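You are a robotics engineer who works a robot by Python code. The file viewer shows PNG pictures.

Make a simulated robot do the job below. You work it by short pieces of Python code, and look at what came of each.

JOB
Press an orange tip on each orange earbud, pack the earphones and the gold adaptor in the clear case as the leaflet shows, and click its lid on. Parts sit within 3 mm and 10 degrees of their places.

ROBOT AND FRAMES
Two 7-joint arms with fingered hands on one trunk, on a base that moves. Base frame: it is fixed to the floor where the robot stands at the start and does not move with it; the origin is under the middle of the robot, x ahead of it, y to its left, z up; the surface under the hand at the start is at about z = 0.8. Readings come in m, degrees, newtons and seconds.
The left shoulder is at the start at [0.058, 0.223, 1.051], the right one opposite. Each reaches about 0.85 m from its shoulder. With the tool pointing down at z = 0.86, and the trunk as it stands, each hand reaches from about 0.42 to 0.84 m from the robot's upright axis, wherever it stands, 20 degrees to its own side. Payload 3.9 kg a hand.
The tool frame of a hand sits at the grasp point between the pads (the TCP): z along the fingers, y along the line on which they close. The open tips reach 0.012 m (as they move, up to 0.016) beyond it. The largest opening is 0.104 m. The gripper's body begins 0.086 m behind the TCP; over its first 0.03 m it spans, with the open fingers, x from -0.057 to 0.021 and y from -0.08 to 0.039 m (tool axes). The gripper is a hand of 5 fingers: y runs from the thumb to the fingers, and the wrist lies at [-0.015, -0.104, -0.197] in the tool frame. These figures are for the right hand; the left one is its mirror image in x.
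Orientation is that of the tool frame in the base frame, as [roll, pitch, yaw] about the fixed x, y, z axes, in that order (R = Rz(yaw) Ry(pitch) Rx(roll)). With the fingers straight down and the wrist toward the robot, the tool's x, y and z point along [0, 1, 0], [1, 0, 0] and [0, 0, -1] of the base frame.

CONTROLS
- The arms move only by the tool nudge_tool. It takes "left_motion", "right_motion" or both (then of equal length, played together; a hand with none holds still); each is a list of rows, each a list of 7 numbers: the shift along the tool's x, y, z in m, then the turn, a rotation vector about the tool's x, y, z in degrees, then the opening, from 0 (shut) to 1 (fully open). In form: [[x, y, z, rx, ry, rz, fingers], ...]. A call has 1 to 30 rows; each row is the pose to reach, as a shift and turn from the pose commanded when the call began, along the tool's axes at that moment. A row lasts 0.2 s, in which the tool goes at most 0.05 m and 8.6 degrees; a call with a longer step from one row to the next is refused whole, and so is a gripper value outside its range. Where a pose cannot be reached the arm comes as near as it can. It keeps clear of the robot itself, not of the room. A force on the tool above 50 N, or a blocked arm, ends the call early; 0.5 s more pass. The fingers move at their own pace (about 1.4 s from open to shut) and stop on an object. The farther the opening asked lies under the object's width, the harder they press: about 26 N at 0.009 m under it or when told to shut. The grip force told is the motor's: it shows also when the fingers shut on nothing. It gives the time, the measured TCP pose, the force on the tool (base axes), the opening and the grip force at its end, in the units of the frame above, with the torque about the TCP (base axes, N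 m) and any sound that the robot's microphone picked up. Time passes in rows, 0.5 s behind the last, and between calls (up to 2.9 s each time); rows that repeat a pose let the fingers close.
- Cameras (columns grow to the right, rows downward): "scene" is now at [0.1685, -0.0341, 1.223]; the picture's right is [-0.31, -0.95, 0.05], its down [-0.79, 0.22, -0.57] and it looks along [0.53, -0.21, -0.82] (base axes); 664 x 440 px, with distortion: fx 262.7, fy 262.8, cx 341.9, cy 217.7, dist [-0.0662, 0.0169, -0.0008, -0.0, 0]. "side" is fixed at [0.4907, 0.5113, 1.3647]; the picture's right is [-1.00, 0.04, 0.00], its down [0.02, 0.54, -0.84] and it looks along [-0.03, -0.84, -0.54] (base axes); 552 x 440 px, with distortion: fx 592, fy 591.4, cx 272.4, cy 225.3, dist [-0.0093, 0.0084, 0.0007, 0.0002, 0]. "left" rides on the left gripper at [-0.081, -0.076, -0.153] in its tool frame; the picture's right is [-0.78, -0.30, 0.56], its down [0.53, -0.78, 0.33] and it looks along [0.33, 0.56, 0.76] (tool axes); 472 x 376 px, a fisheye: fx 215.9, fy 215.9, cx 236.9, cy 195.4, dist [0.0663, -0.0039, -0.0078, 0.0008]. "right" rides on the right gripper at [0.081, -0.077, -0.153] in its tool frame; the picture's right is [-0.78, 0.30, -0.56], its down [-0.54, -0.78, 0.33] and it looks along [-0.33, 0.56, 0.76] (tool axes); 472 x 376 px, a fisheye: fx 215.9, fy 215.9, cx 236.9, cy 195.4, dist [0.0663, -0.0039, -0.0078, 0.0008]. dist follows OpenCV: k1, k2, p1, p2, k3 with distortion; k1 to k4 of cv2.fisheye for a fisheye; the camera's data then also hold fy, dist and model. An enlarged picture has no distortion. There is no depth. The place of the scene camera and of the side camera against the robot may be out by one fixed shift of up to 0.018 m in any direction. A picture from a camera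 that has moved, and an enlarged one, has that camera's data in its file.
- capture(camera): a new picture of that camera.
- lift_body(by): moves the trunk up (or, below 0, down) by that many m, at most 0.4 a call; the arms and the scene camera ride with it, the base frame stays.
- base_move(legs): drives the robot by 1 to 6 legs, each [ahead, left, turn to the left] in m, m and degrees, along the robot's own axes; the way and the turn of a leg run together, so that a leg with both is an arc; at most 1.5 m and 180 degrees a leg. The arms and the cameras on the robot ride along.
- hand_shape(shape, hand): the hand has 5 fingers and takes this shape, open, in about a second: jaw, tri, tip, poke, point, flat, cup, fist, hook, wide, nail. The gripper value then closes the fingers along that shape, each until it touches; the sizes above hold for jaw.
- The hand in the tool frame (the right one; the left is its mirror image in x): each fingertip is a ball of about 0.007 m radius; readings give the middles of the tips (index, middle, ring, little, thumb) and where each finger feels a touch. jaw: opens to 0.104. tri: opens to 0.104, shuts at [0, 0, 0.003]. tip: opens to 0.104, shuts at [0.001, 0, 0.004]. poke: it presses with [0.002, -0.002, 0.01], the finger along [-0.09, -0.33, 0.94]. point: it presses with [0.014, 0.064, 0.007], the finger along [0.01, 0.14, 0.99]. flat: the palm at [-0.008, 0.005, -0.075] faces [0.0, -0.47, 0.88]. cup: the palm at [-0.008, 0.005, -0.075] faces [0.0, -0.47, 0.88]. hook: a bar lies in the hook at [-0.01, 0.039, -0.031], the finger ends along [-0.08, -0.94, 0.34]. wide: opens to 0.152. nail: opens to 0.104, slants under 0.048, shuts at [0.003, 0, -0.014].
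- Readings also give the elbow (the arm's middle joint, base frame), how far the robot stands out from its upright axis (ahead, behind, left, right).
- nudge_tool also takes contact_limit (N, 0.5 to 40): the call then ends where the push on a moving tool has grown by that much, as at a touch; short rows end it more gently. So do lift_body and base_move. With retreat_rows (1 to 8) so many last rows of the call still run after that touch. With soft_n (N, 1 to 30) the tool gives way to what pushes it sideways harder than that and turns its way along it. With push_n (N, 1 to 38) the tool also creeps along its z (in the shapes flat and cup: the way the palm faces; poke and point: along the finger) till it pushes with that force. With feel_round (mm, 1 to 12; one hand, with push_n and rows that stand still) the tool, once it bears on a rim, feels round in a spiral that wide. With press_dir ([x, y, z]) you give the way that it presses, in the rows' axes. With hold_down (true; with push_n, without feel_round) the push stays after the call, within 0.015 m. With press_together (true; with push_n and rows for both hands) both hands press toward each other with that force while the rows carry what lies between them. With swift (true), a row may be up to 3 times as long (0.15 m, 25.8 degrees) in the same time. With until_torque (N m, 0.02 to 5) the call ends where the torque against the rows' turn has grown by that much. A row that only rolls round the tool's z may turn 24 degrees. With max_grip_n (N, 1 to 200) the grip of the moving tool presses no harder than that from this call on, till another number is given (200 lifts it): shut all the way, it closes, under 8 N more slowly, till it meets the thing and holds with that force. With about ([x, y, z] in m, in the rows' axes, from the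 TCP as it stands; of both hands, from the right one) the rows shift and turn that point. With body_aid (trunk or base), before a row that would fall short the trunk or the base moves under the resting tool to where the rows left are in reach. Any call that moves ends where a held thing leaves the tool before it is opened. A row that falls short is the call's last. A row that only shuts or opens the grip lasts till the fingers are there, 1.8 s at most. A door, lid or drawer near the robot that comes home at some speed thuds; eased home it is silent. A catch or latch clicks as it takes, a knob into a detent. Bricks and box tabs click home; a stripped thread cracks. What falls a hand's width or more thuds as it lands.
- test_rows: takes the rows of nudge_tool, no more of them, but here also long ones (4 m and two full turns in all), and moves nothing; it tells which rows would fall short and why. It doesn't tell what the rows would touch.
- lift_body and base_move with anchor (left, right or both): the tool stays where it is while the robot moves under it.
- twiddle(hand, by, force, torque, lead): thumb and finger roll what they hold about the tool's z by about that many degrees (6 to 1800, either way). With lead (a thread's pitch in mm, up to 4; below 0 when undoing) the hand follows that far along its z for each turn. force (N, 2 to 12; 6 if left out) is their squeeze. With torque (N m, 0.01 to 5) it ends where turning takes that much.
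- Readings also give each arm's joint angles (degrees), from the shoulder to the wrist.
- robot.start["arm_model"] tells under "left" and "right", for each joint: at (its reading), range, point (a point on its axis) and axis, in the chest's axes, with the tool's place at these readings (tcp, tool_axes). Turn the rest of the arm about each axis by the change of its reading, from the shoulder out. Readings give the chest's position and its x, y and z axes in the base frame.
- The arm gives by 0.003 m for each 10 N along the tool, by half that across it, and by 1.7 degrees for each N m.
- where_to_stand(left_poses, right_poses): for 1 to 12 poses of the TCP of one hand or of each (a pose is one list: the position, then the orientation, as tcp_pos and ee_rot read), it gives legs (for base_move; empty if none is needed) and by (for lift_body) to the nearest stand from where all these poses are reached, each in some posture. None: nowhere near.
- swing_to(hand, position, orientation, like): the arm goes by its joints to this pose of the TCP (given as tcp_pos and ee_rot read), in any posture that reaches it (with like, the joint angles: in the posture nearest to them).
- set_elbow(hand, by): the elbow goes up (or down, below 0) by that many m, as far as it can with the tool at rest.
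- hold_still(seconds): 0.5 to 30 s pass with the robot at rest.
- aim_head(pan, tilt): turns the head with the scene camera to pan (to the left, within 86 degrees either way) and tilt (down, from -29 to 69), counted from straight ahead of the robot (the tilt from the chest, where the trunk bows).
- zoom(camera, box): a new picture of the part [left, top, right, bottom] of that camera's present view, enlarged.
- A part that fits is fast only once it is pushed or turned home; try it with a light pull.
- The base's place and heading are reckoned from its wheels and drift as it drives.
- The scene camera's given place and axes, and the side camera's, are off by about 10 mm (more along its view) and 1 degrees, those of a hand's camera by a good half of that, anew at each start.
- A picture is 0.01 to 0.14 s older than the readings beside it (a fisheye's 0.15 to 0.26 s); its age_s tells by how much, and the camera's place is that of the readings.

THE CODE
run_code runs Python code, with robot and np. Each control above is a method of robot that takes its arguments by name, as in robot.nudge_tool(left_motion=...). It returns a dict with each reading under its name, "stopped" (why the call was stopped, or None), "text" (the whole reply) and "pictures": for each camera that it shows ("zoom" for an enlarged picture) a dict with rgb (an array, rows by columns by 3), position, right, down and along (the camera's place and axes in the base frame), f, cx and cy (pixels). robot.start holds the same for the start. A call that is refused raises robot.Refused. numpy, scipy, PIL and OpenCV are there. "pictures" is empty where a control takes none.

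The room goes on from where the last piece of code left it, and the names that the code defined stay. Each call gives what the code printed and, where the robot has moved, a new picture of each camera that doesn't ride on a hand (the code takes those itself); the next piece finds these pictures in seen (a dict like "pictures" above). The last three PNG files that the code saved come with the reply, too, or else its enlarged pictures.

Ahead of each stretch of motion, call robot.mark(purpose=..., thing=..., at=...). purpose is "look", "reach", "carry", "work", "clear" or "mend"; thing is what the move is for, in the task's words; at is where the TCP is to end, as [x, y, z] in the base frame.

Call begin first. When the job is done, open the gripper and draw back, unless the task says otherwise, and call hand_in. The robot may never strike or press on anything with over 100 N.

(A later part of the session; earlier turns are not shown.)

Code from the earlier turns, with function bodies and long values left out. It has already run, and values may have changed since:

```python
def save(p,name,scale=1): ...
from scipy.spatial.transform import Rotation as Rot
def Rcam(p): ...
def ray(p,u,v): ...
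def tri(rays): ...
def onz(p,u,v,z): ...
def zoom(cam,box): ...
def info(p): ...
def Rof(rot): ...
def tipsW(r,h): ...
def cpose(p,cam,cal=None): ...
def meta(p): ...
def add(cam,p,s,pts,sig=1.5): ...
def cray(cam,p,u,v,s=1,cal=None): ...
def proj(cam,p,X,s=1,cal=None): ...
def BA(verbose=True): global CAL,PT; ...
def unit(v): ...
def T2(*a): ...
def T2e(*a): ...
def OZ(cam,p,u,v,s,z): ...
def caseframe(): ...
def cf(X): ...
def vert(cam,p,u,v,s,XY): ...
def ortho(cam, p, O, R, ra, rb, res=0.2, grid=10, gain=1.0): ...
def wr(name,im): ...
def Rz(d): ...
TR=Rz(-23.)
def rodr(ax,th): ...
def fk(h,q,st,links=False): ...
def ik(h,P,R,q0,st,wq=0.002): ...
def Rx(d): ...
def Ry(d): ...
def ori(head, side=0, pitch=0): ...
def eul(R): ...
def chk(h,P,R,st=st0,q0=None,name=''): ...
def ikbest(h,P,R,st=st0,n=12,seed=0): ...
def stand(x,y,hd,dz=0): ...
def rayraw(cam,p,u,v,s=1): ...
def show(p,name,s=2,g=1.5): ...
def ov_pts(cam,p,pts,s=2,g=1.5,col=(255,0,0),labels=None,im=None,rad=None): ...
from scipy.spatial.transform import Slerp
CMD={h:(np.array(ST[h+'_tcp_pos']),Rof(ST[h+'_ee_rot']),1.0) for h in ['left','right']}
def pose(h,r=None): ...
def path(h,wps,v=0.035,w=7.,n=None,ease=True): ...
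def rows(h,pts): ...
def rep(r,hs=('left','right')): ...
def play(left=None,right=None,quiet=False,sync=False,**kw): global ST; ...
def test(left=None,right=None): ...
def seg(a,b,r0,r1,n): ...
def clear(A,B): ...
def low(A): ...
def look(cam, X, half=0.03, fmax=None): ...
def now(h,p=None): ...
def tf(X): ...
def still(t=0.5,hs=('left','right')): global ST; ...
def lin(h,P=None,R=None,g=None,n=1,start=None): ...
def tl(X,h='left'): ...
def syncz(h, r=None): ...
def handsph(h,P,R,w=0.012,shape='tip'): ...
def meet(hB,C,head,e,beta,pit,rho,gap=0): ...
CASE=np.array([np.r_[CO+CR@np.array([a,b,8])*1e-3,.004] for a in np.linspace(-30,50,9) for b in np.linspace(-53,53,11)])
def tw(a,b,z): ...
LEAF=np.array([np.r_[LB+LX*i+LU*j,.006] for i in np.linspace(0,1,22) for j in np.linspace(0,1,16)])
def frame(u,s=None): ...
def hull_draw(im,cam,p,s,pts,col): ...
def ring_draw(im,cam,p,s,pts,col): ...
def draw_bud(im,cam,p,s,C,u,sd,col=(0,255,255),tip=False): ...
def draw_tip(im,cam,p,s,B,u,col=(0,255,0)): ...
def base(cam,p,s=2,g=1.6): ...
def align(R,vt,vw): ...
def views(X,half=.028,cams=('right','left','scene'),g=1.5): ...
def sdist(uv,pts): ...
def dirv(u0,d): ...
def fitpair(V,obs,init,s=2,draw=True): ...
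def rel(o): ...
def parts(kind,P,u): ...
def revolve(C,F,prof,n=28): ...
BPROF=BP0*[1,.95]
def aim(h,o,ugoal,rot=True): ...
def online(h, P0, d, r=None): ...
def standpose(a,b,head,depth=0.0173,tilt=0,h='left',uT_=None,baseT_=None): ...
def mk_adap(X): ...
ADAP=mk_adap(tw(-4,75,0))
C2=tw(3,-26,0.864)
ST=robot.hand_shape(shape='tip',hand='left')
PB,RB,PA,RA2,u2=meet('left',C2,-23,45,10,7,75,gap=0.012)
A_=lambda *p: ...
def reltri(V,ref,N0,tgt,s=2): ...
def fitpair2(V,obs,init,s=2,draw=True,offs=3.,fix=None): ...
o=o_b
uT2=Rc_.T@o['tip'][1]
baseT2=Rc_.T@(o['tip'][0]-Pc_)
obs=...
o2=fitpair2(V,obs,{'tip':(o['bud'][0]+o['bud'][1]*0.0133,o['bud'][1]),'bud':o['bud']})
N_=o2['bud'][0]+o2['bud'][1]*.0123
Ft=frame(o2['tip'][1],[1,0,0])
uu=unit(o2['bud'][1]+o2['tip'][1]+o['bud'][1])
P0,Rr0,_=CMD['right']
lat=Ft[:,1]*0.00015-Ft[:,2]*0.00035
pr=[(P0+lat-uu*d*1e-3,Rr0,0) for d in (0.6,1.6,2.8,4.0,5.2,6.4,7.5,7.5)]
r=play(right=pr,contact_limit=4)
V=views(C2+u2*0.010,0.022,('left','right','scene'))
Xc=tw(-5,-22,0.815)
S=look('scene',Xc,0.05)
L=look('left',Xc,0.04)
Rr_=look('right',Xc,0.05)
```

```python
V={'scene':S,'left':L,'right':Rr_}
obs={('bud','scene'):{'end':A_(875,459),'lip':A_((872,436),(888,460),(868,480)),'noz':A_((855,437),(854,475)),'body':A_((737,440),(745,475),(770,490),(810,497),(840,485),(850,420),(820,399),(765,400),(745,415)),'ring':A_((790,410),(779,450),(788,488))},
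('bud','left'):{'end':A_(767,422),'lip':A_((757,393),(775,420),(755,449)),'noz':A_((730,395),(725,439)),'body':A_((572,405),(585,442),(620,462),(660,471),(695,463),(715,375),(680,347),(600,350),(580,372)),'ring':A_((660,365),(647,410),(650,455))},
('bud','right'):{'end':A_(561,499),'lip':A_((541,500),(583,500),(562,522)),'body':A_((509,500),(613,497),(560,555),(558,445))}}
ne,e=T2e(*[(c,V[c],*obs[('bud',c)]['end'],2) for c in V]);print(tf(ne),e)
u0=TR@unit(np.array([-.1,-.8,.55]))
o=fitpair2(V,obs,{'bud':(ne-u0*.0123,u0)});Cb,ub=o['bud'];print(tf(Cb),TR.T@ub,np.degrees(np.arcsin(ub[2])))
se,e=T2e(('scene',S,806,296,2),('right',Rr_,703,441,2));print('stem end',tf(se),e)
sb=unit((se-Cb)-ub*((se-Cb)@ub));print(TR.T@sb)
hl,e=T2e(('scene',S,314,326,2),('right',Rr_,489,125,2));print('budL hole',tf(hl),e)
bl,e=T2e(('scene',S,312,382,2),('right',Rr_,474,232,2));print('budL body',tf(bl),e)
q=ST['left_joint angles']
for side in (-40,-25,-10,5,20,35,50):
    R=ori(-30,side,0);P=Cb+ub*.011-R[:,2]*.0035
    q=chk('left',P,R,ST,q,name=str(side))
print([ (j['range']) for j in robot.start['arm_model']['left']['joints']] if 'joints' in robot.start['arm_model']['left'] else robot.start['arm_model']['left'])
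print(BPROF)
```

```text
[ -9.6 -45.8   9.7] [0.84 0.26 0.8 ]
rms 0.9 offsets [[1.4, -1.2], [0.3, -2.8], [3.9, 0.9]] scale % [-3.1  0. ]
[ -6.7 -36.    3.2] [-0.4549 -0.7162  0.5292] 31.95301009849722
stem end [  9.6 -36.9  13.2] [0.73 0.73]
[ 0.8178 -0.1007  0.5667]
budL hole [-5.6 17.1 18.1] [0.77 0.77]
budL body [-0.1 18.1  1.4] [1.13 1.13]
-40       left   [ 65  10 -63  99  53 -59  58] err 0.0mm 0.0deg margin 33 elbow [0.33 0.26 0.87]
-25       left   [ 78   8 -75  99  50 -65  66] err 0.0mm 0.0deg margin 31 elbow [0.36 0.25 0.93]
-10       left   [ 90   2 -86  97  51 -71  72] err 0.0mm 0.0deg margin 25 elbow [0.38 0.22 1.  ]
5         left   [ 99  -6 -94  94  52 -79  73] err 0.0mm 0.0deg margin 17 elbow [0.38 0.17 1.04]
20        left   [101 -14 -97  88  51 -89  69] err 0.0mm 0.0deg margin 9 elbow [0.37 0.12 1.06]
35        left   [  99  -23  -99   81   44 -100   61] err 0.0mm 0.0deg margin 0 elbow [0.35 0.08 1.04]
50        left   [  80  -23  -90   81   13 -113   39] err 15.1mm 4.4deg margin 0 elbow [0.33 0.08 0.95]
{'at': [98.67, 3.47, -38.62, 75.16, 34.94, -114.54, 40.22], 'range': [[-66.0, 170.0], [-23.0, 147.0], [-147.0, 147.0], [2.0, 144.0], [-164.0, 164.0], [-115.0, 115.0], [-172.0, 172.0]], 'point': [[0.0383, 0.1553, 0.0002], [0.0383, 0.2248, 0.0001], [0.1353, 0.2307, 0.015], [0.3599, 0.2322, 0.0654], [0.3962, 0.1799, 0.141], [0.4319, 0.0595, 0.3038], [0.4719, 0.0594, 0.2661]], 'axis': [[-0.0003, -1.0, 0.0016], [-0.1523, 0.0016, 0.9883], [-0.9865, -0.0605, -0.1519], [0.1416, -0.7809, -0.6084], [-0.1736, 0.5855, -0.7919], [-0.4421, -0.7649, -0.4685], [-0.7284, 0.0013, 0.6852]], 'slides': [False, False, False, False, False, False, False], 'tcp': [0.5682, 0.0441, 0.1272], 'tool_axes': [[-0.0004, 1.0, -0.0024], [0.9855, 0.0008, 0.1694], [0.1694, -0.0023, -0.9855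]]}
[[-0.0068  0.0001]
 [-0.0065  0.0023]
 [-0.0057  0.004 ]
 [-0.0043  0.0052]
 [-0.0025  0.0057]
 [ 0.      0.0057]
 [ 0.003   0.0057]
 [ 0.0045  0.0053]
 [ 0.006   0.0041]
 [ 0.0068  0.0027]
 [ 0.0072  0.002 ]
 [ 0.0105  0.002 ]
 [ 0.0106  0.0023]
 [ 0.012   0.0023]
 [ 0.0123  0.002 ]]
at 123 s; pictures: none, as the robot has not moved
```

```python
hz=unit(np.array([ub[0],ub[1],0]));pv=np.cross([0,0,1.],hz)
headN=np.degrees(np.arctan2(pv[1],pv[0]));print('heading',headN)
Cb0=Cb.copy();Cb0[2]=0.816
BUDL=np.array(seg(tuple(tw(-4.5,17.3,0.826)),tuple(tw(-1,18,0.8145)),.006,.006,3))
LID2=np.array([np.r_[tw(a,b,0.8154),.003] for a in np.arange(-140,-25,5.) for b in np.arange(-31,58,5.)])
LID2=np.array([np.r_[tw(tf(x[:3])[0]-0.095*(tf(x[:3])[1]+26)+1,tf(x[:3])[1],0.8154),.003] for x in LID2])
RwR=ori(50);PwR=tw(0,-150,0.90)
B=handsph('right',PwR,RwR,0.005,'nail');chk('right',PwR,RwR,ST)
print('right wait: case',clear(B,CASE),'leaf',clear(B,LEAF))
for s0 in (30,):
  for Cend in (tw(-8,-42,0.8155),):
    q=ST['left_joint angles']
    for t in np.linspace(0,1,6):
        ang=-68*t;dR=Rot.from_rotvec(pv*np.radians(ang)).as_matrix();R=dR@ori(headN,s0,0);Cc=Cb0*(1-t)+Cend*t
        P=Cc+dR@ub*.0112-R[:,2]*.004
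        q=chk('left',P,R,ST,q,name='%d'%(s0+ang));A=handsph('left',P,R,0.003,'tip')
        print('   low',low(A),'budL',clear(A,BUDL),'lid',clear(A,LID2),'case',clear(A,CASE),'adap',clear(A,ADAP),'right',clear(A,B),'u',(TR.T@dR@ub).round(2))
for hd in (30,50,70):
    P,R=standpose(-8,-42,hd,0.0141,0,'right',uT2,baseT2);chk('right',P,R,ST);B=handsph('right',P,R,0.005,'nail')
    print(hd,'low',low(B),'budL',clear(B,BUDL),'lid',clear(B,LID2),'case',clear(B,CASE))
```

```text
heading -55.41937009393096
          right  [ 47  75 -20 123  95 -75 -10] err 0.0mm 0.0deg margin 21 elbow [ 0.13 -0.54  0.99]
right wait: case (np.float64(76.0), 0, 1) leaf (np.float64(138.0), 53, 3)
30        left   [ 94  -9 -93  97  38 -84  43] err 0.0mm 0.0deg margin 14 elbow [0.38 0.15 1.02]
   low 6.7 budL (np.float64(45.0), 15, 0) lid (np.float64(3.4), 15, 396) case (np.float64(22.4), 6, 8) adap (np.float64(99.0), 56, 7) right (np.float64(7.6), 63, 8) u [-0.45 -0.72  0.53]
16        left   [ 95  -4 -91  96  48 -74  44] err 0.0mm 0.0deg margin 19 elbow [0.38 0.18 1.02]
   low 8.7 budL (np.float64(44.3), 15, 0) lid (np.float64(4.8), 15, 396) case (np.float64(22.1), 5, 9) adap (np.float64(88.0), 56, 7) right (np.float64(8.4), 59, 8) u [-0.38 -0.59  0.71]
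2         left   [ 93   1 -87  94  58 -66  41] err 0.0mm 0.0deg margin 24 elbow [0.38 0.21 1.01]
   low 10.2 budL (np.float64(40.2), 56, 0) lid (np.float64(6.0), 15, 396) case (np.float64(21.3), 33, 10) adap (np.float64(77.9), 56, 7) right (np.float64(22.8), 59, 8) u [-0.27 -0.43  0.86]
-10       left   [ 89   5 -83  91  69 -59  35] err 0.0mm 0.0deg margin 28 elbow [0.38 0.23 0.99]
   low 11.2 budL (np.float64(31.3), 56, 0) lid (np.float64(7.0), 15, 396) case (np.float64(19.3), 33, 10) adap (np.float64(66.5), 58, 7) right (np.float64(42.9), 14, 8) u [-0.16 -0.25  0.96]
-24       left   [ 84   8 -78  86  81 -55  26] err 0.0mm 0.0deg margin 31 elbow [0.37 0.25 0.97]
   low 11.6 budL (np.float64(23.8), 56, 0) lid (np.float64(7.7), 15, 396) case (np.float64(17.5), 5, 10) adap (np.float64(55.9), 58, 7) right (np.float64(64.3), 14, 8) u [-0.03 -0.05  1.  ]
-38       left   [ 78   8 -73  79  93 -55  17] err 0.0mm 0.0deg margin 31 elbow [0.36 0.25 0.94]
   low 11.3 budL (np.float64(19.6), 56, 0) lid (np.float64(8.0), 15, 396) case (np.float64(15.5), 5, 10) adap (np.float64(35.5), 69, 7) right (np.float64(85.4), 13, 8) u [0.09 0.15 0.98]
          right  [ 50  53 -38 129  53 -79  27] err 0.0mm 0.0deg margin 15 elbow [ 0.2  -0.48  0.9 ]
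30 low 15.2 budL (np.float64(26.1), 6, 0) lid (np.float64(17.5), 15, 396) case (np.float64(11.1), 45, 10)
          right  [ 49  54 -35 123  69 -74   1] err 0.0mm 0.0deg margin 21 elbow [ 0.2  -0.48  0.9 ]
50 low 15.2 budL (np.float64(20.1), 7, 0) lid (np.float64(17.2), 0, 396) case (np.float64(12.6), 46, 10)
          right  [ 54  53 -39 115  85 -75 -24] err 0.0mm 0.0deg margin 29 elbow [ 0.21 -0.48  0.91]
70 low 15.2 budL (np.float64(20.9), 7, 0) lid (np.float64(14.2), 0, 396) case (np.float64(17.5), 46, 10)
at 123 s; pictures: none, as the robot has not moved
```

```python
RN=ori(headN,28,-12);gN=0.095
Nn=Cb0+ub*.0112
PN=Nn-RN@np.array([-0.0007,-0.0008,0.0036])
Ppre=PN-RN[:,2]*0.004+[0,0,0.011]
A=handsph('left',PN,RN,0.0105,'tip');print('lid',clear(A,LID2),'low',low(A),'case',clear(A,CASE))
PwR=tw(18,-165,0.905)
pr=path('right',[(tw(5,-95,0.895),Slerp([0,1],Rot.from_matrix([CMD['right'][1],RwR]))(0.3).as_matrix(),0),(PwR,RwR,0)],n=12);pr=pr+[pr[-1]]*3
pl=path('left',[(tw(-6,-30,0.866),ori(-40,-12,0),gN),(Ppre,RN,gN)],n=15,w=7)
for (a,b) in zip(pl,pr):
    A=handsph('left',a[0],a[1],0.104*a[2],'tip');B=handsph('right',b[0],b[1],0.005,'nail')
    print(clear(A,B)[0],clear(A,ADAP)[0],clear(A,BUDL)[0],clear(A,CASE)[0],clear(B,CASE)[0],low(A),end=' | ')
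test(left=pl,right=pr)
A=handsph('left',PN,RN,0.0105,'tip');print(clear(A,B))
```

```text
lid (np.float64(2.8), 15, 396) low 4.4 case (np.float64(11.5), 7, 8)
24.3 26.4 27.5 45.7 38.6 46.8 | 42.6 30.9 31.6 45.0 46.7 50.9 | 58.7 35.1 35.8 44.0 54.3 50.3 | 67.6 39.6 40.0 42.8 59.1 49.7 | 70.1 45.0 44.1 41.5 62.8 49.0 | 68.6 50.9 44.5 40.0 66.7 48.3 | 65.2 57.4 44.9 38.4 71.3 47.6 | 59.6 64.1 45.4 36.9 74.7 46.5 | 52.1 70.7 45.7 35.2 76.7 44.4 | 43.6 77.0 45.7 32.9 78.5 41.3 | 34.6 83.1 45.6 30.4 79.9 37.4 | 25.2 89.2 45.7 27.8 79.5 33.0 | 15.0 95.1 46.1 25.3 79.5 28.3 | 9.0 101.1 46.9 23.0 79.5 23.5 | 8.8 105.0 48.0 20.2 79.5 18.9 | every row is in reach
left fingertips at the last pose, as now bent (base frame): [[0.446, -0.188, 0.833], [0.432, -0.203, 0.893], [0.441, -0.196, 0.907], [0.447, -0.192, 0.918], [0.441, -0.18, 0.837]]
right fingertips at the last pose, as now bent (base frame): [[0.427, -0.295, 0.919], [0.428, -0.312, 0.96], [0.44, -0.324, 0.968], [0.449, -0.333, 0.973], [0.415, -0.312, 0.921]]
(np.float64(17.7), 63, 8)
at 123 s; pictures: scene, side
```

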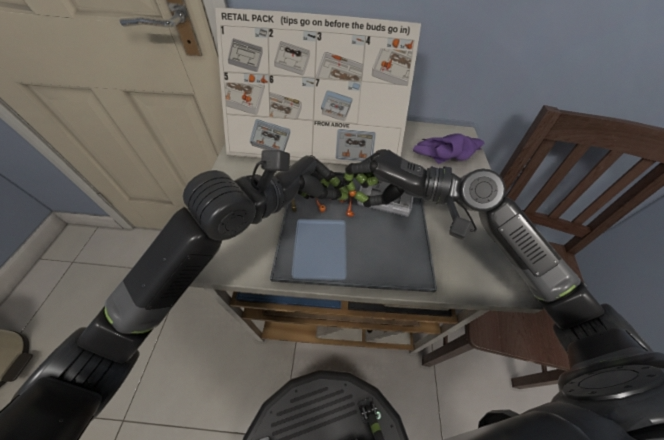

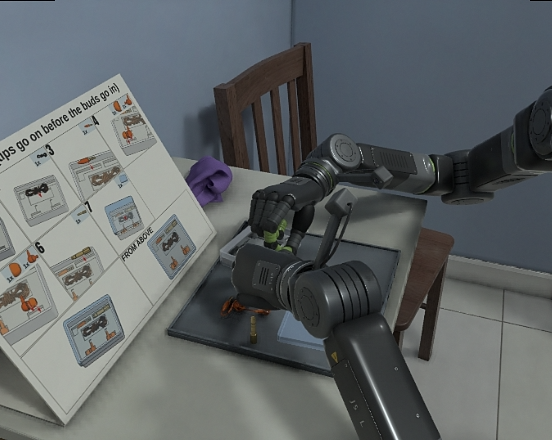

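```python
PwR=tw(36,-172,0.905)
pr=path('right',[(tw(12,-98,0.895),Slerp([0,1],Rot.from_matrix([CMD['right'][1],RwR]))(0.3).as_matrix(),0),(PwR,RwR,0)],n=12);pr=pr+[pr[-1]]*3
cl=[clear(handsph('left',a[0],a[1],0.104*a[2],'tip'),handsph('right',b[0],b[1],0.005,'nail'))[0] for a,b in zip(pl,pr)]
print(min(cl),clear(handsph('right',PwR,RwR,0.005,'nail'),LEAF))
assert min(cl)>15
robot.mark(purpose='mend',thing='right earbud',at=[float(x) for x in PN])
r=play(left=pl+[pl[-1]]*2,right=pr)
V=views(Nn+[0,0,.004],0.028,('left','side','right'))
```

```text
24.4 (np.float64(110.6), 53, 4)
left [ 0.4449 -0.1836  0.8402] [-168.1  -28.1   34.4] dev mm [1.6 0.7 0.5] deg 0.3 F [0.1, -1.0, 0.4] w 0.0086 g 0.0
    q [ 98 -15 -90  86  51 -90  38] idx [-0.0016, 0.0118, 0.0043] th [0.0, -0.0124, 0.0026]
right [ 0.4402 -0.3169  0.9051] [179.9   0.1 140.3] dev mm [2.  0.3 0.1] deg 0.3 F [0.0, 0.3, -0.5] w 0.0047 g 3.5
    q [ 47  72 -17 114  96 -80 -17] idx [0.0044, 0.0079, -0.0126] th [0.0023, -0.0121, -0.0157]
  > left_mean force: [-0.04, -0.2, 0.21]
  > right_mean force: [0.03, -0.36, -0.12]
  > right_touch: [[0.0039, 0.003, -0.009], -, -, -, [0.0037, -0.0069, -0.0096]]
  > left joints allow a turn about the tool's z of: [70.0, -30.0]
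  > right joints allow a turn about the tool's z of: [170.0, -160.0]
at 127 s; pictures: scene, side, z0.png, z1.png, z2.png
```

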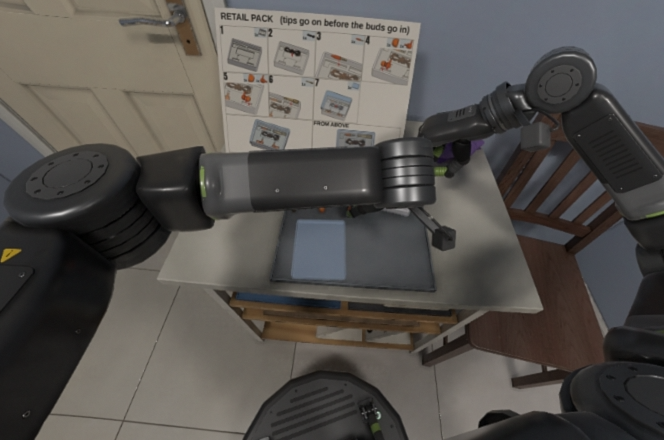

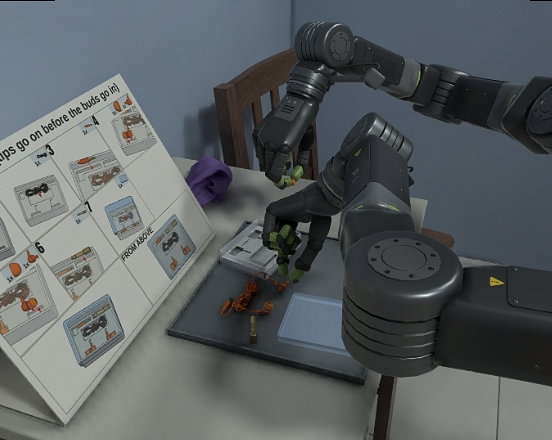

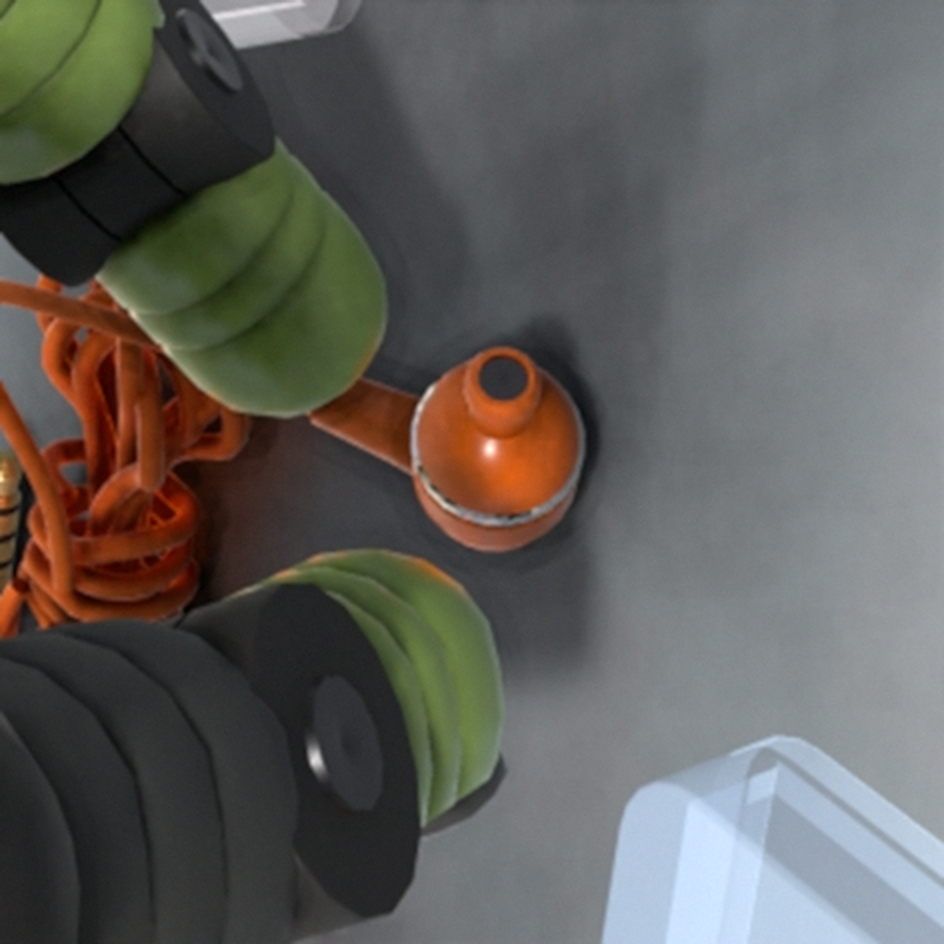

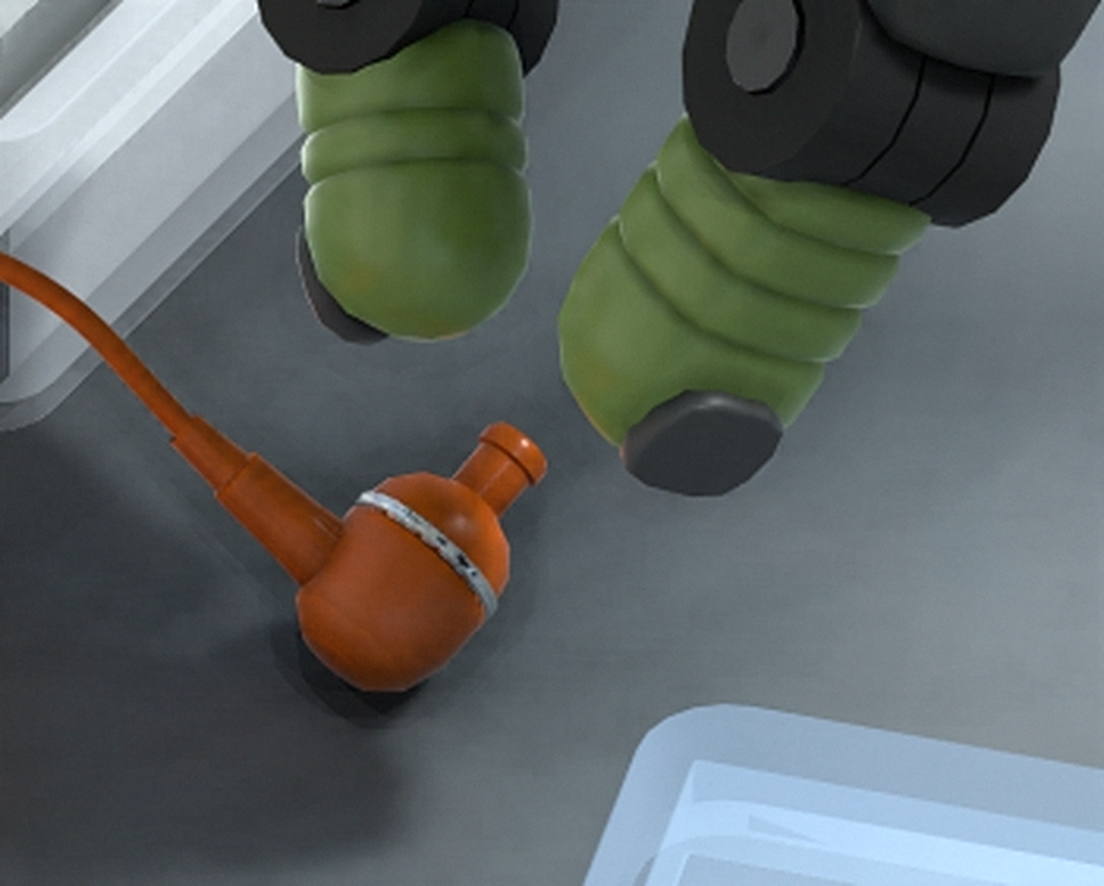

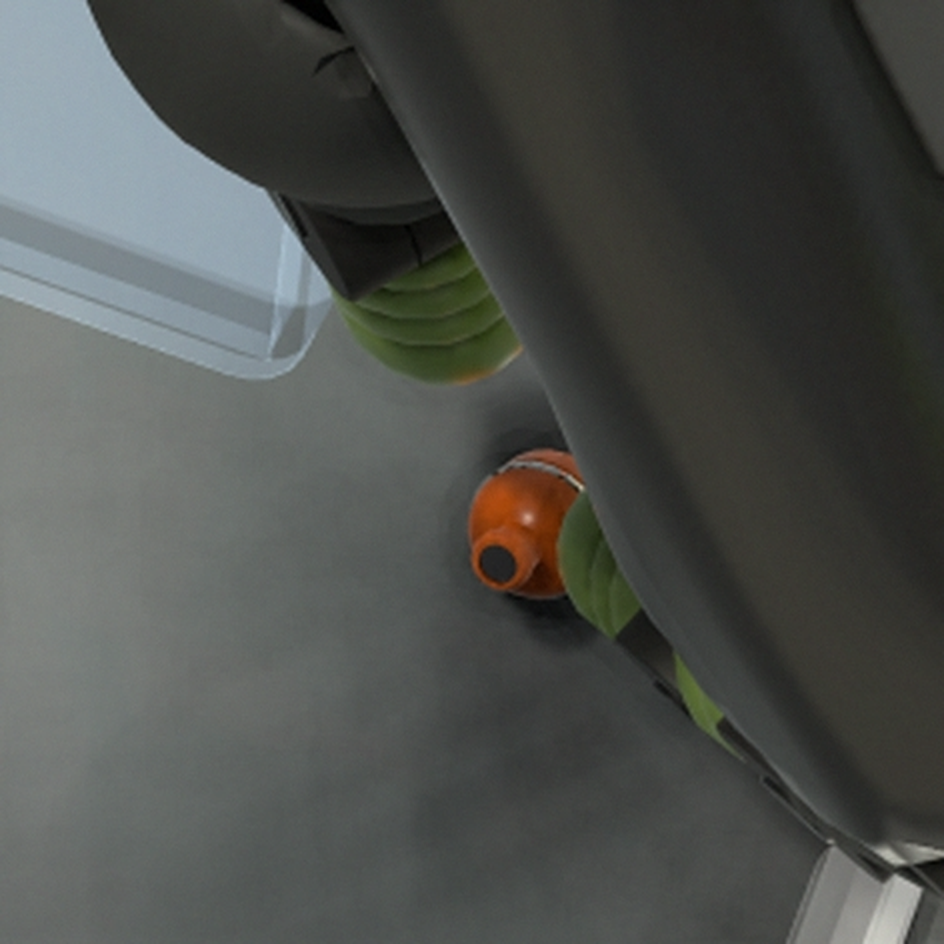

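```python
obs={('bud','left'):{'end':A_(503,378),'lip':A_((465,385),(540,385),(502,347)),'body':A_((411,445),(585,445),(495,551),(440,528),(555,525)),'ring':A_((420,480),(460,513),(505,521),(550,505),(578,470))},
('bud','side'):{'lip':A_((500,423),(547,460),(482,437),(533,486)),'noz':A_((458,474),(470,455),(503,514),(520,495)),'body':A_((420,472),(380,487),(508,560),(500,600),(460,655),(420,683),(380,690),(330,667),(298,610)),'ring':A_((370,497),(420,528),(460,560),(490,605))},
('bud','right'):{'end':A_(496,564),'lip':A_((472,560),(495,592)),'body':A_((469,525),(490,480),(540,449),(540,598))}}
o=fitpair2(V,obs,{'bud':(Cb0,ub)});Cb,ub=o['bud'];print(tf(Cb),TR.T@ub,np.degrees(np.arcsin(ub[2])))
Pn,Rn=now('left');print('now-cmd',(Pn-CMD['left'][0])*1e3,'read-cmd',(pose('left')[0]-CMD['left'][0])*1e3)
ft=np.array(ST['left_fingertips'])
for i,c in enumerate(('left','side')):
    Pm=(Pn+pose('left')[0])/2 if c=='side' else Pn
    im=base(c,V[c],2,1.4);draw_bud(im,c,V[c],2,Cb,ub,sb)
    for X in (Pm+Rn@ft[0],Pm+Rn@ft[4]):
        o_,_=cpose(V[c],c);ring_draw(im,c,V[c],2,revolve(X,frame(unit(X-o_)),[(0,.0072)])[0],(255,255,0))
    wr(f'z{i}.png',im)
```

```text
rms 0.85 offsets [[-0.8, -1.3], [-1.6, -1.7], [1.9, 1.6]] scale % [-2.3  0. ]
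[ -5.8 -36.5   2. ] [-0.3749 -0.8155  0.441 ] 26.16779583487979
now-cmd [0.9413 0.8186 0.793 ] read-cmd [1.5817 0.6613 0.5272]
at 127 s; pictures: z0.png, z1.png
```

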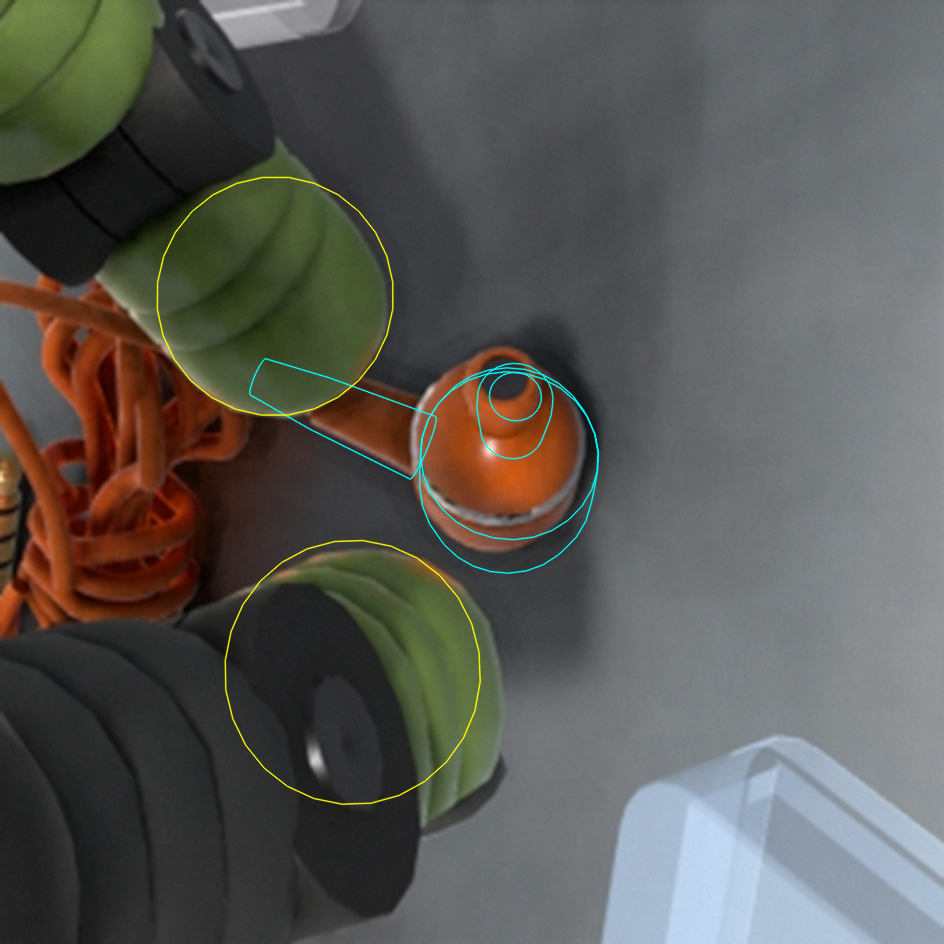

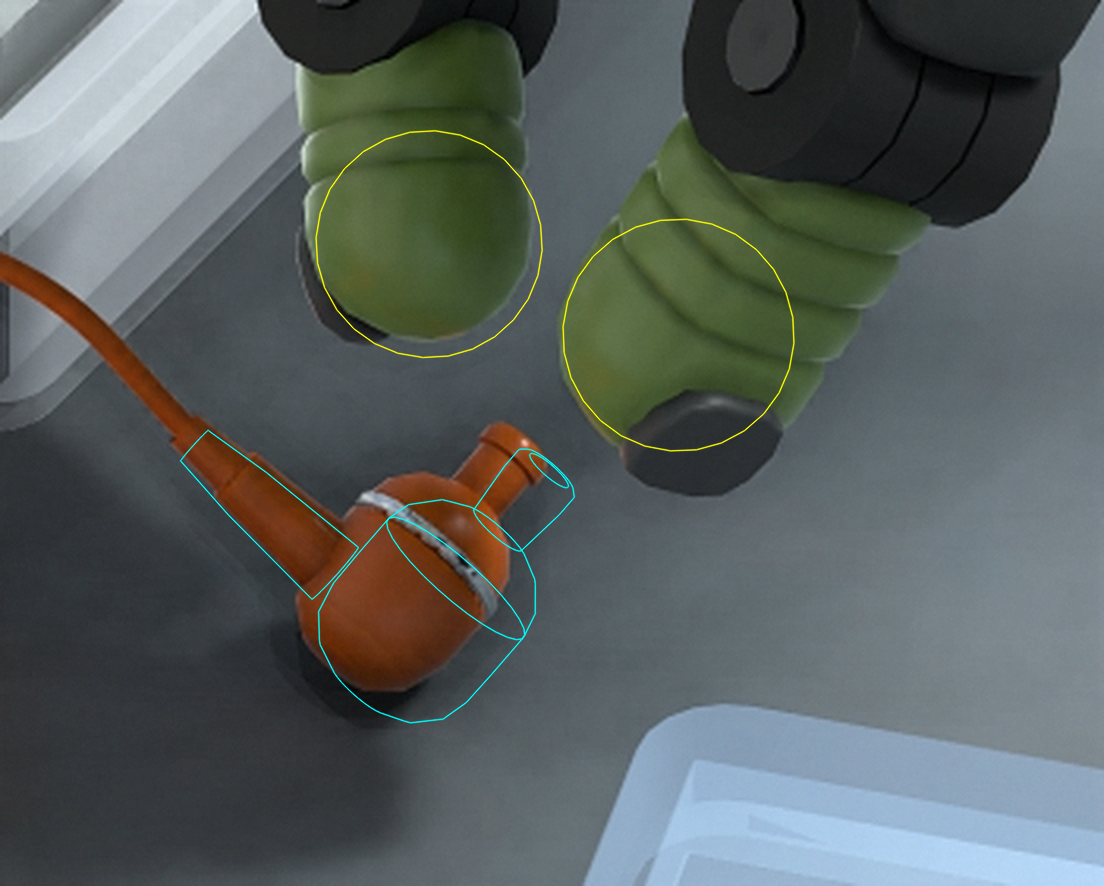

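```python
ne,e=T2e(('left',V['left'],503,378,2),('side',V['side'],521,443,2));print(tf(ne),e)
bcn,e=T2e(('left',V['left'],496,463,2),('side',V['side'],403,582,2));print(tf(bcn),e,TR.T@unit(ne-bcn),np.linalg.norm(ne-bcn))
ub=unit(unit(ne-bcn)+ub)
Ic,e1=T2e(('left',V['left'],268,298,2),('side',V['side'],418,228,2));Tc,e2=T2e(('left',V['left'],368,678,2),('side',V['side'],676,342,2))
print('idx',Rn.T@(Ic-Pn)*1e3,e1,'th',Rn.T@(Tc-Pn)*1e3,e2)
Nn=ne-ub*0.0015
mid=(Ic+Tc)/2;print('mid',tf(mid),'N',tf(Nn),'delta',(Nn-mid)*1e3,'planned',(PN-Ppre)*1e3, 'by model',(Nn-(Pn+Rn@np.array([-0.0007,-0.0005,0.0036])))*1e3)
print('pinch axis . u',Rn[:,1]@ub,TR.T@ub)
```

```text
[ -8.7 -47.2   8. ] [0.64 0.64]
[ -4.6 -37.1   3. ] [0.74 0.74] [-0.3402 -0.8454  0.4117] 0.012049534409998081
idx [-0.8646 12.2051  3.9493] [0.53 0.53] th [  0.0095 -12.4925   3.4721] [0.44 0.44]
mid [-10.8 -44.9  23.1] N [ -8.1 -46.    7.3] delta [  2.007   -2.0162 -15.7586] planned [  1.0403   1.7273 -14.4546] by model [  2.46    -2.1017 -15.7896]
pinch axis . u -0.01953655267005268 [-0.3577 -0.8308  0.4265]
at 127 s; pictures: none, as the robot has not moved
```

```python
P0,Rl0,g0=CMD['left']
d=np.array([0.0022,-0.00205,-0.0156])
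pl=lin('left',P0+[d[0],d[1],-0.006],n=1);pl+=lin('left',P0+d,n=3,start=pl[-1])
r=play(left=pl,contact_limit=3,quiet=True)
print(r['stopped'],r['left_touch'] if 'left_touch' in r else '')
if not r['stopped']:
    r=play(left=[(P0+d,Rl0,0.0)]*3,max_grip_n=5)
V=views(Nn,0.025,('left','side'))
```

```text
None 
left [ 0.4455 -0.1871  0.8236] [-168.1  -27.9   34.5] dev mm [-0.  -0.8 -0.5] deg 0.2 F [0.1, 0.3, 0.1] w 0.0001 g 4.7
    q [ 96 -15 -92  85  49 -89  39] idx [-0.0016, 0.0038, 0.0031] th [-0.0006, -0.0058, 0.0018]
  > left_mean force: [0.01, -0.19, -0.06]
  > right_mean force: [-0.13, -0.06, 0.02]
  > right_touch: [[0.0047, 0.0029, -0.0083], -, -, -, [0.0024, -0.0075, -0.0104]]
  > left joints allow a turn about the tool's z of: [70.0, -30.0]
at 130 s; pictures: scene, side, z0.png, z1.png
```

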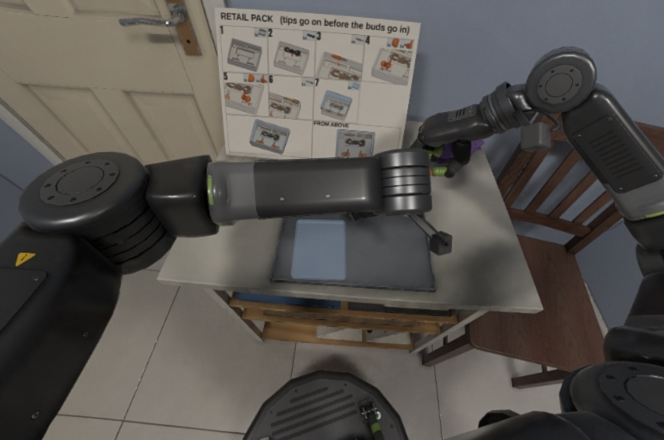

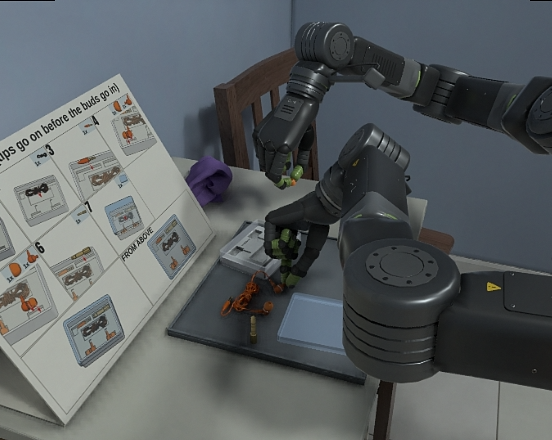

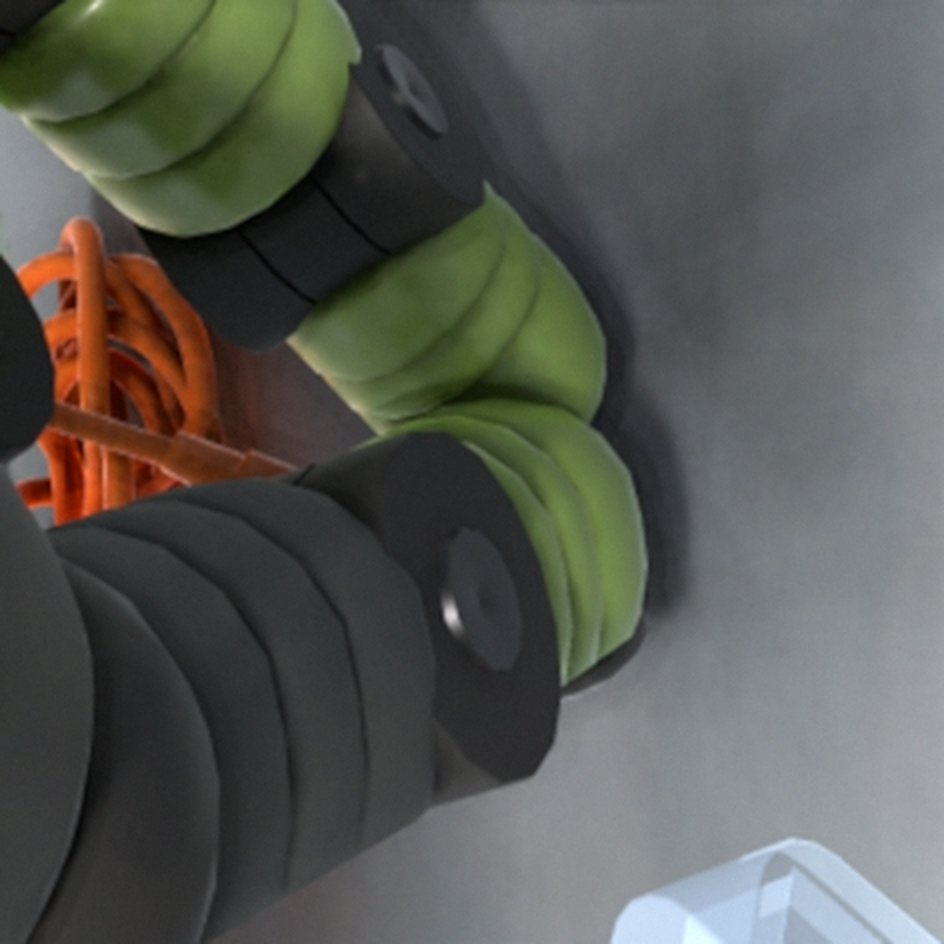

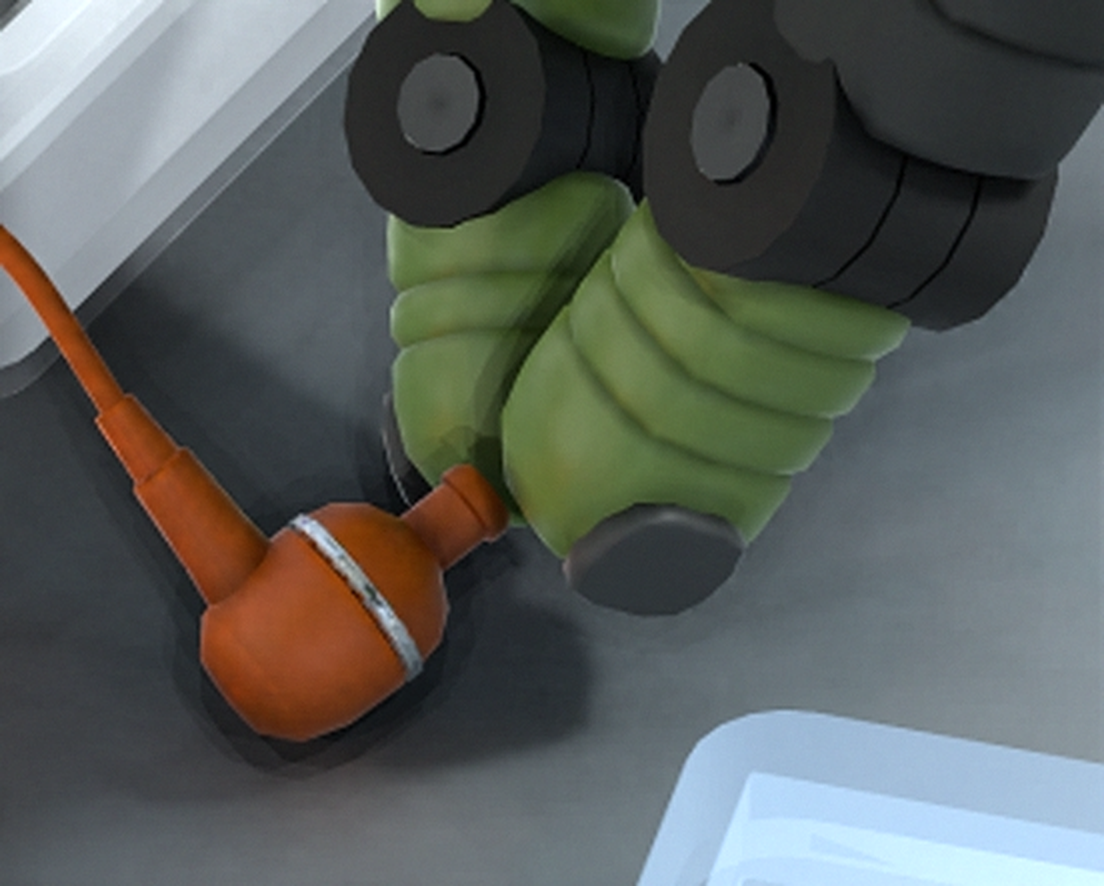

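```python
Xc=tw(0,-33,0.817)
V={c:look(c,Xc,0.035) for c in ('side','right','scene')}
for i,c in enumerate(V): show(V[c],f'z{i}.png',2,1.6)
```

```text
at 130 s; pictures: z0.png, z1.png, z2.png
```

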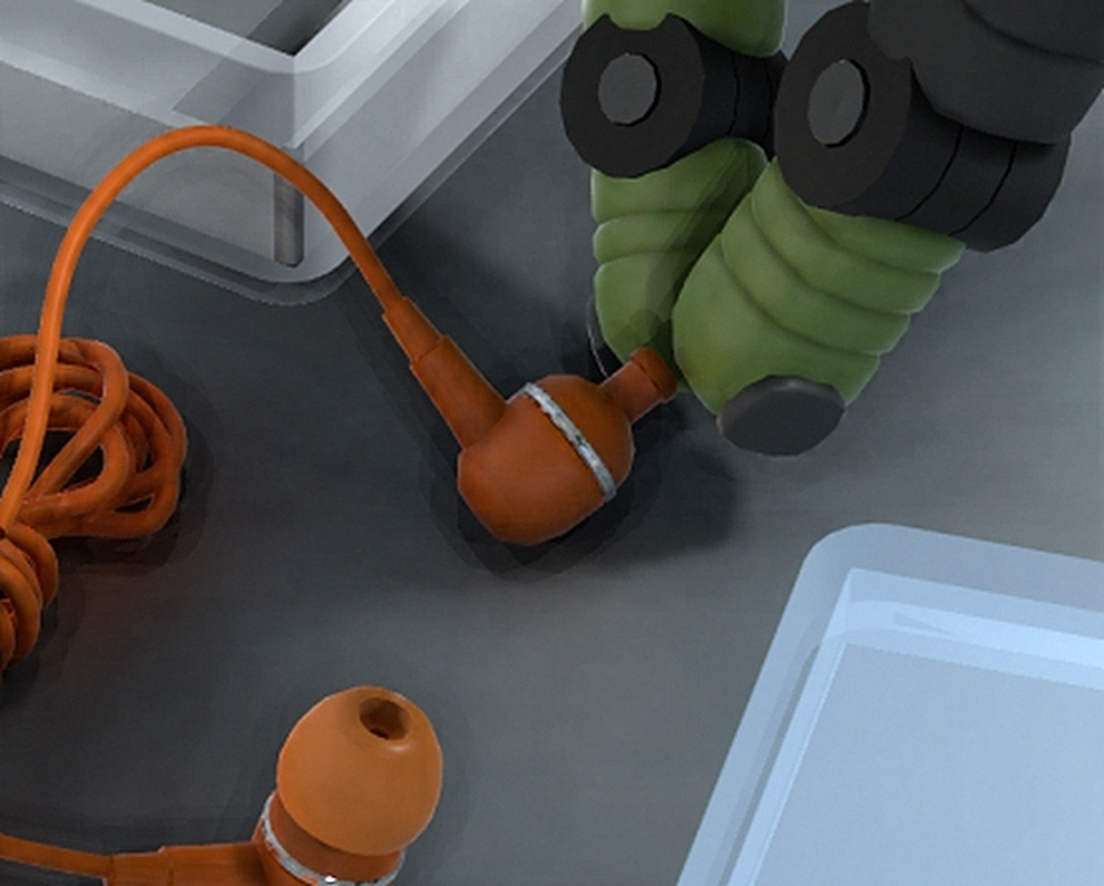

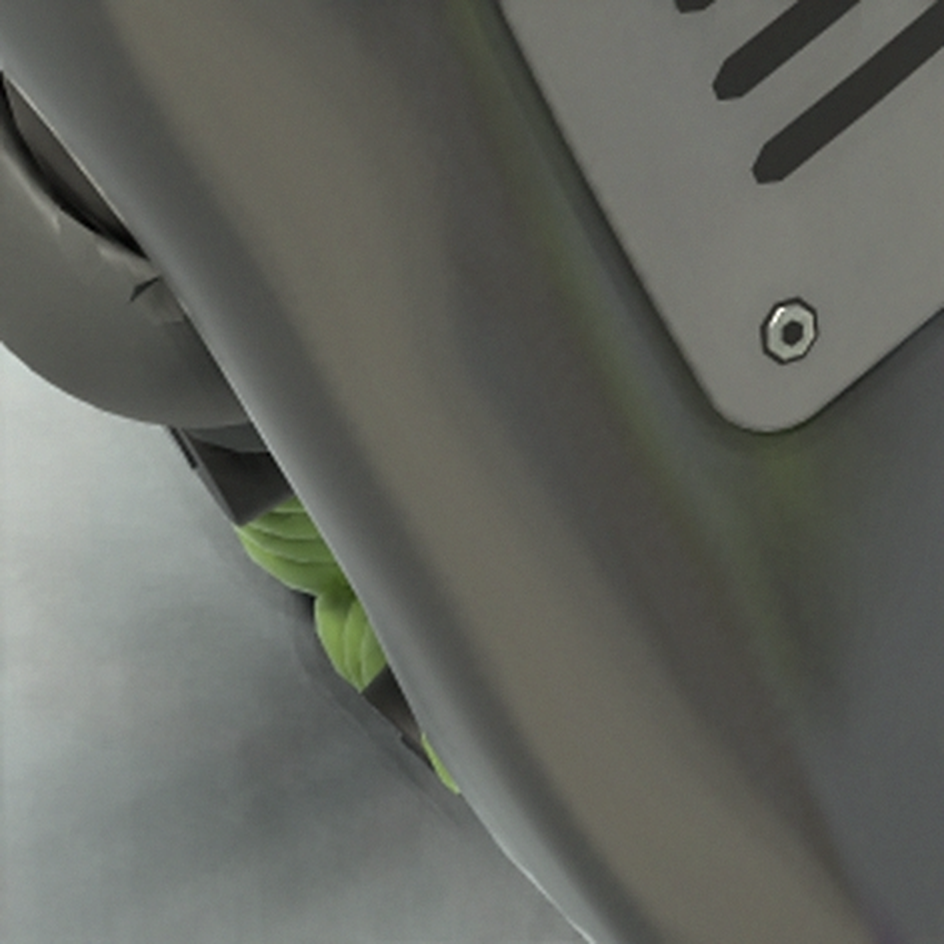

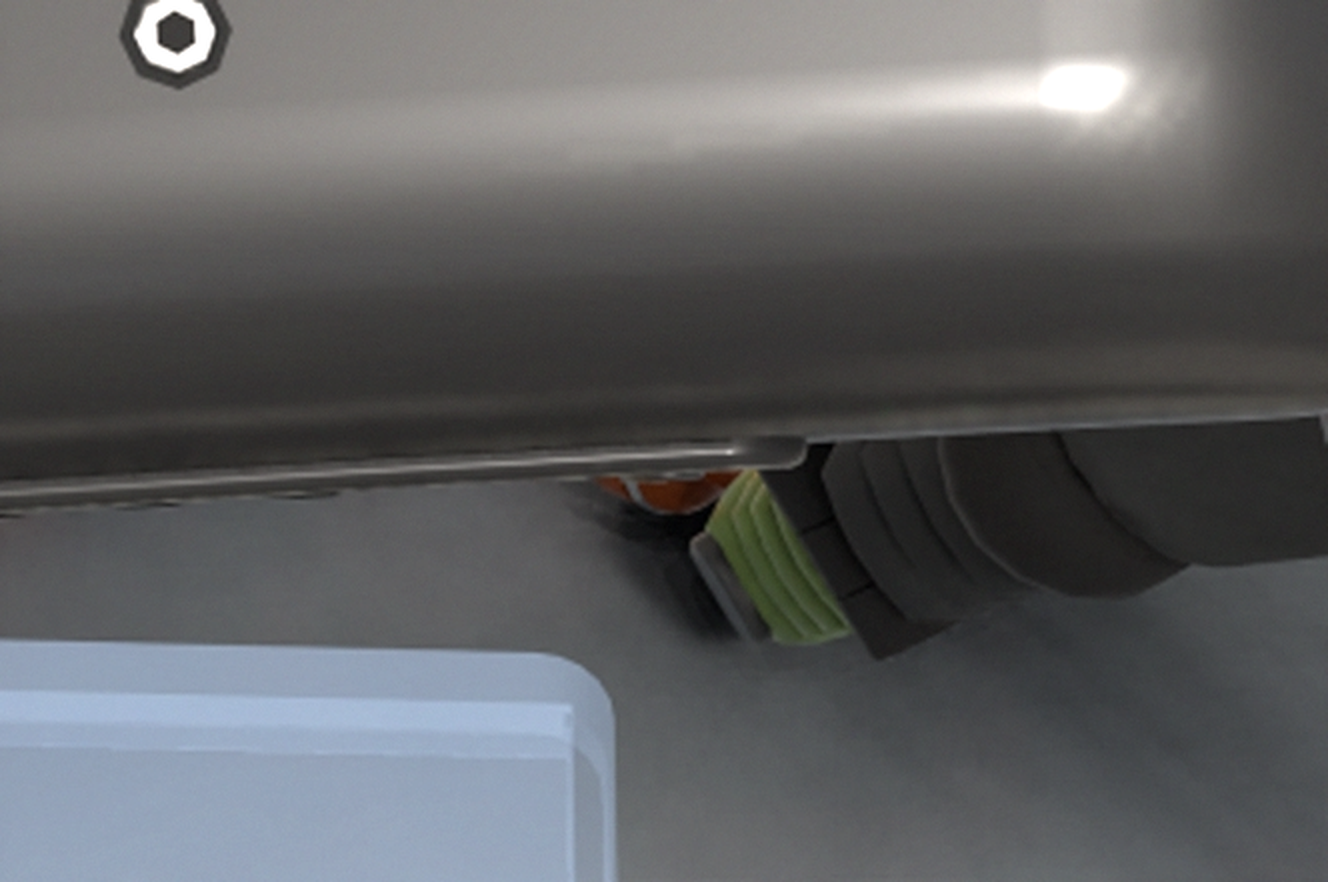

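```python
def onsphere(cam,p,u,v,s,C,r):
    o_,d=cray(cam,p,u,v,s);b=(C-o_)@d;h2=r*r-np.linalg.norm(o_+d*b-C)**2;h=np.sqrt(max(h2,0));return o_+d*(b-h),o_+d*(b+h)
Cn=OZ('side',V['side'],546,460,2,0.8162);print(tf(Cn))
for X in onsphere('side',V['side'],662,372,2,Cn,.0123): print('u',TR.T@unit(X-Cn))
for X in onsphere('side',V['side'],396,308,2,Cn,.0175): print('stem',TR.T@unit(X-Cn))
P0,Rl0,_=CMD['left']
A=handsph('left',P0,Rl0,0.0165,'tip');print(clear(A,LID2),low(A),clear(A,CASE))
r=play(left=[(P0+[0,0,0.001],Rl0,0.16)]*3)
V=views(Cn,0.028,('left','side'))
```

```text
[  0.3 -32.4   2.2]
u [-0.665  -0.3282  0.6709]
u [-0.4817 -0.8447  0.2332]
stem [0.7114 0.0455 0.7013]
stem [ 0.8625 -0.3417  0.3732]
(np.float64(3.4), 15, 396) 2.7 (np.float64(6.3), 6, 8)
left [ 0.4445 -0.1872  0.8246] [-168.1  -27.9   34.5] dev mm [-1.  -0.9 -0.5] deg 0.2 F [-0.5, -0.6, 0.0] w 0.0157 g 0.0
    q [ 96 -15 -92  85  50 -89  39] idx [-0.0015, 0.0145, 0.0042] th [0.0003, -0.016, 0.0033]
  > left_mean force: [0.0, -0.18, 0.12]
  > right_mean force: [-0.1, 0.09, 0.06]
  > right_touch: [[0.0045, 0.003, -0.0088], -, -, -, [0.0023, -0.007, -0.0101]]
  > left joints allow a turn about the tool's z of: [70.0, -30.0]
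at 131 s; pictures: scene, side, z0.png, z1.png
```

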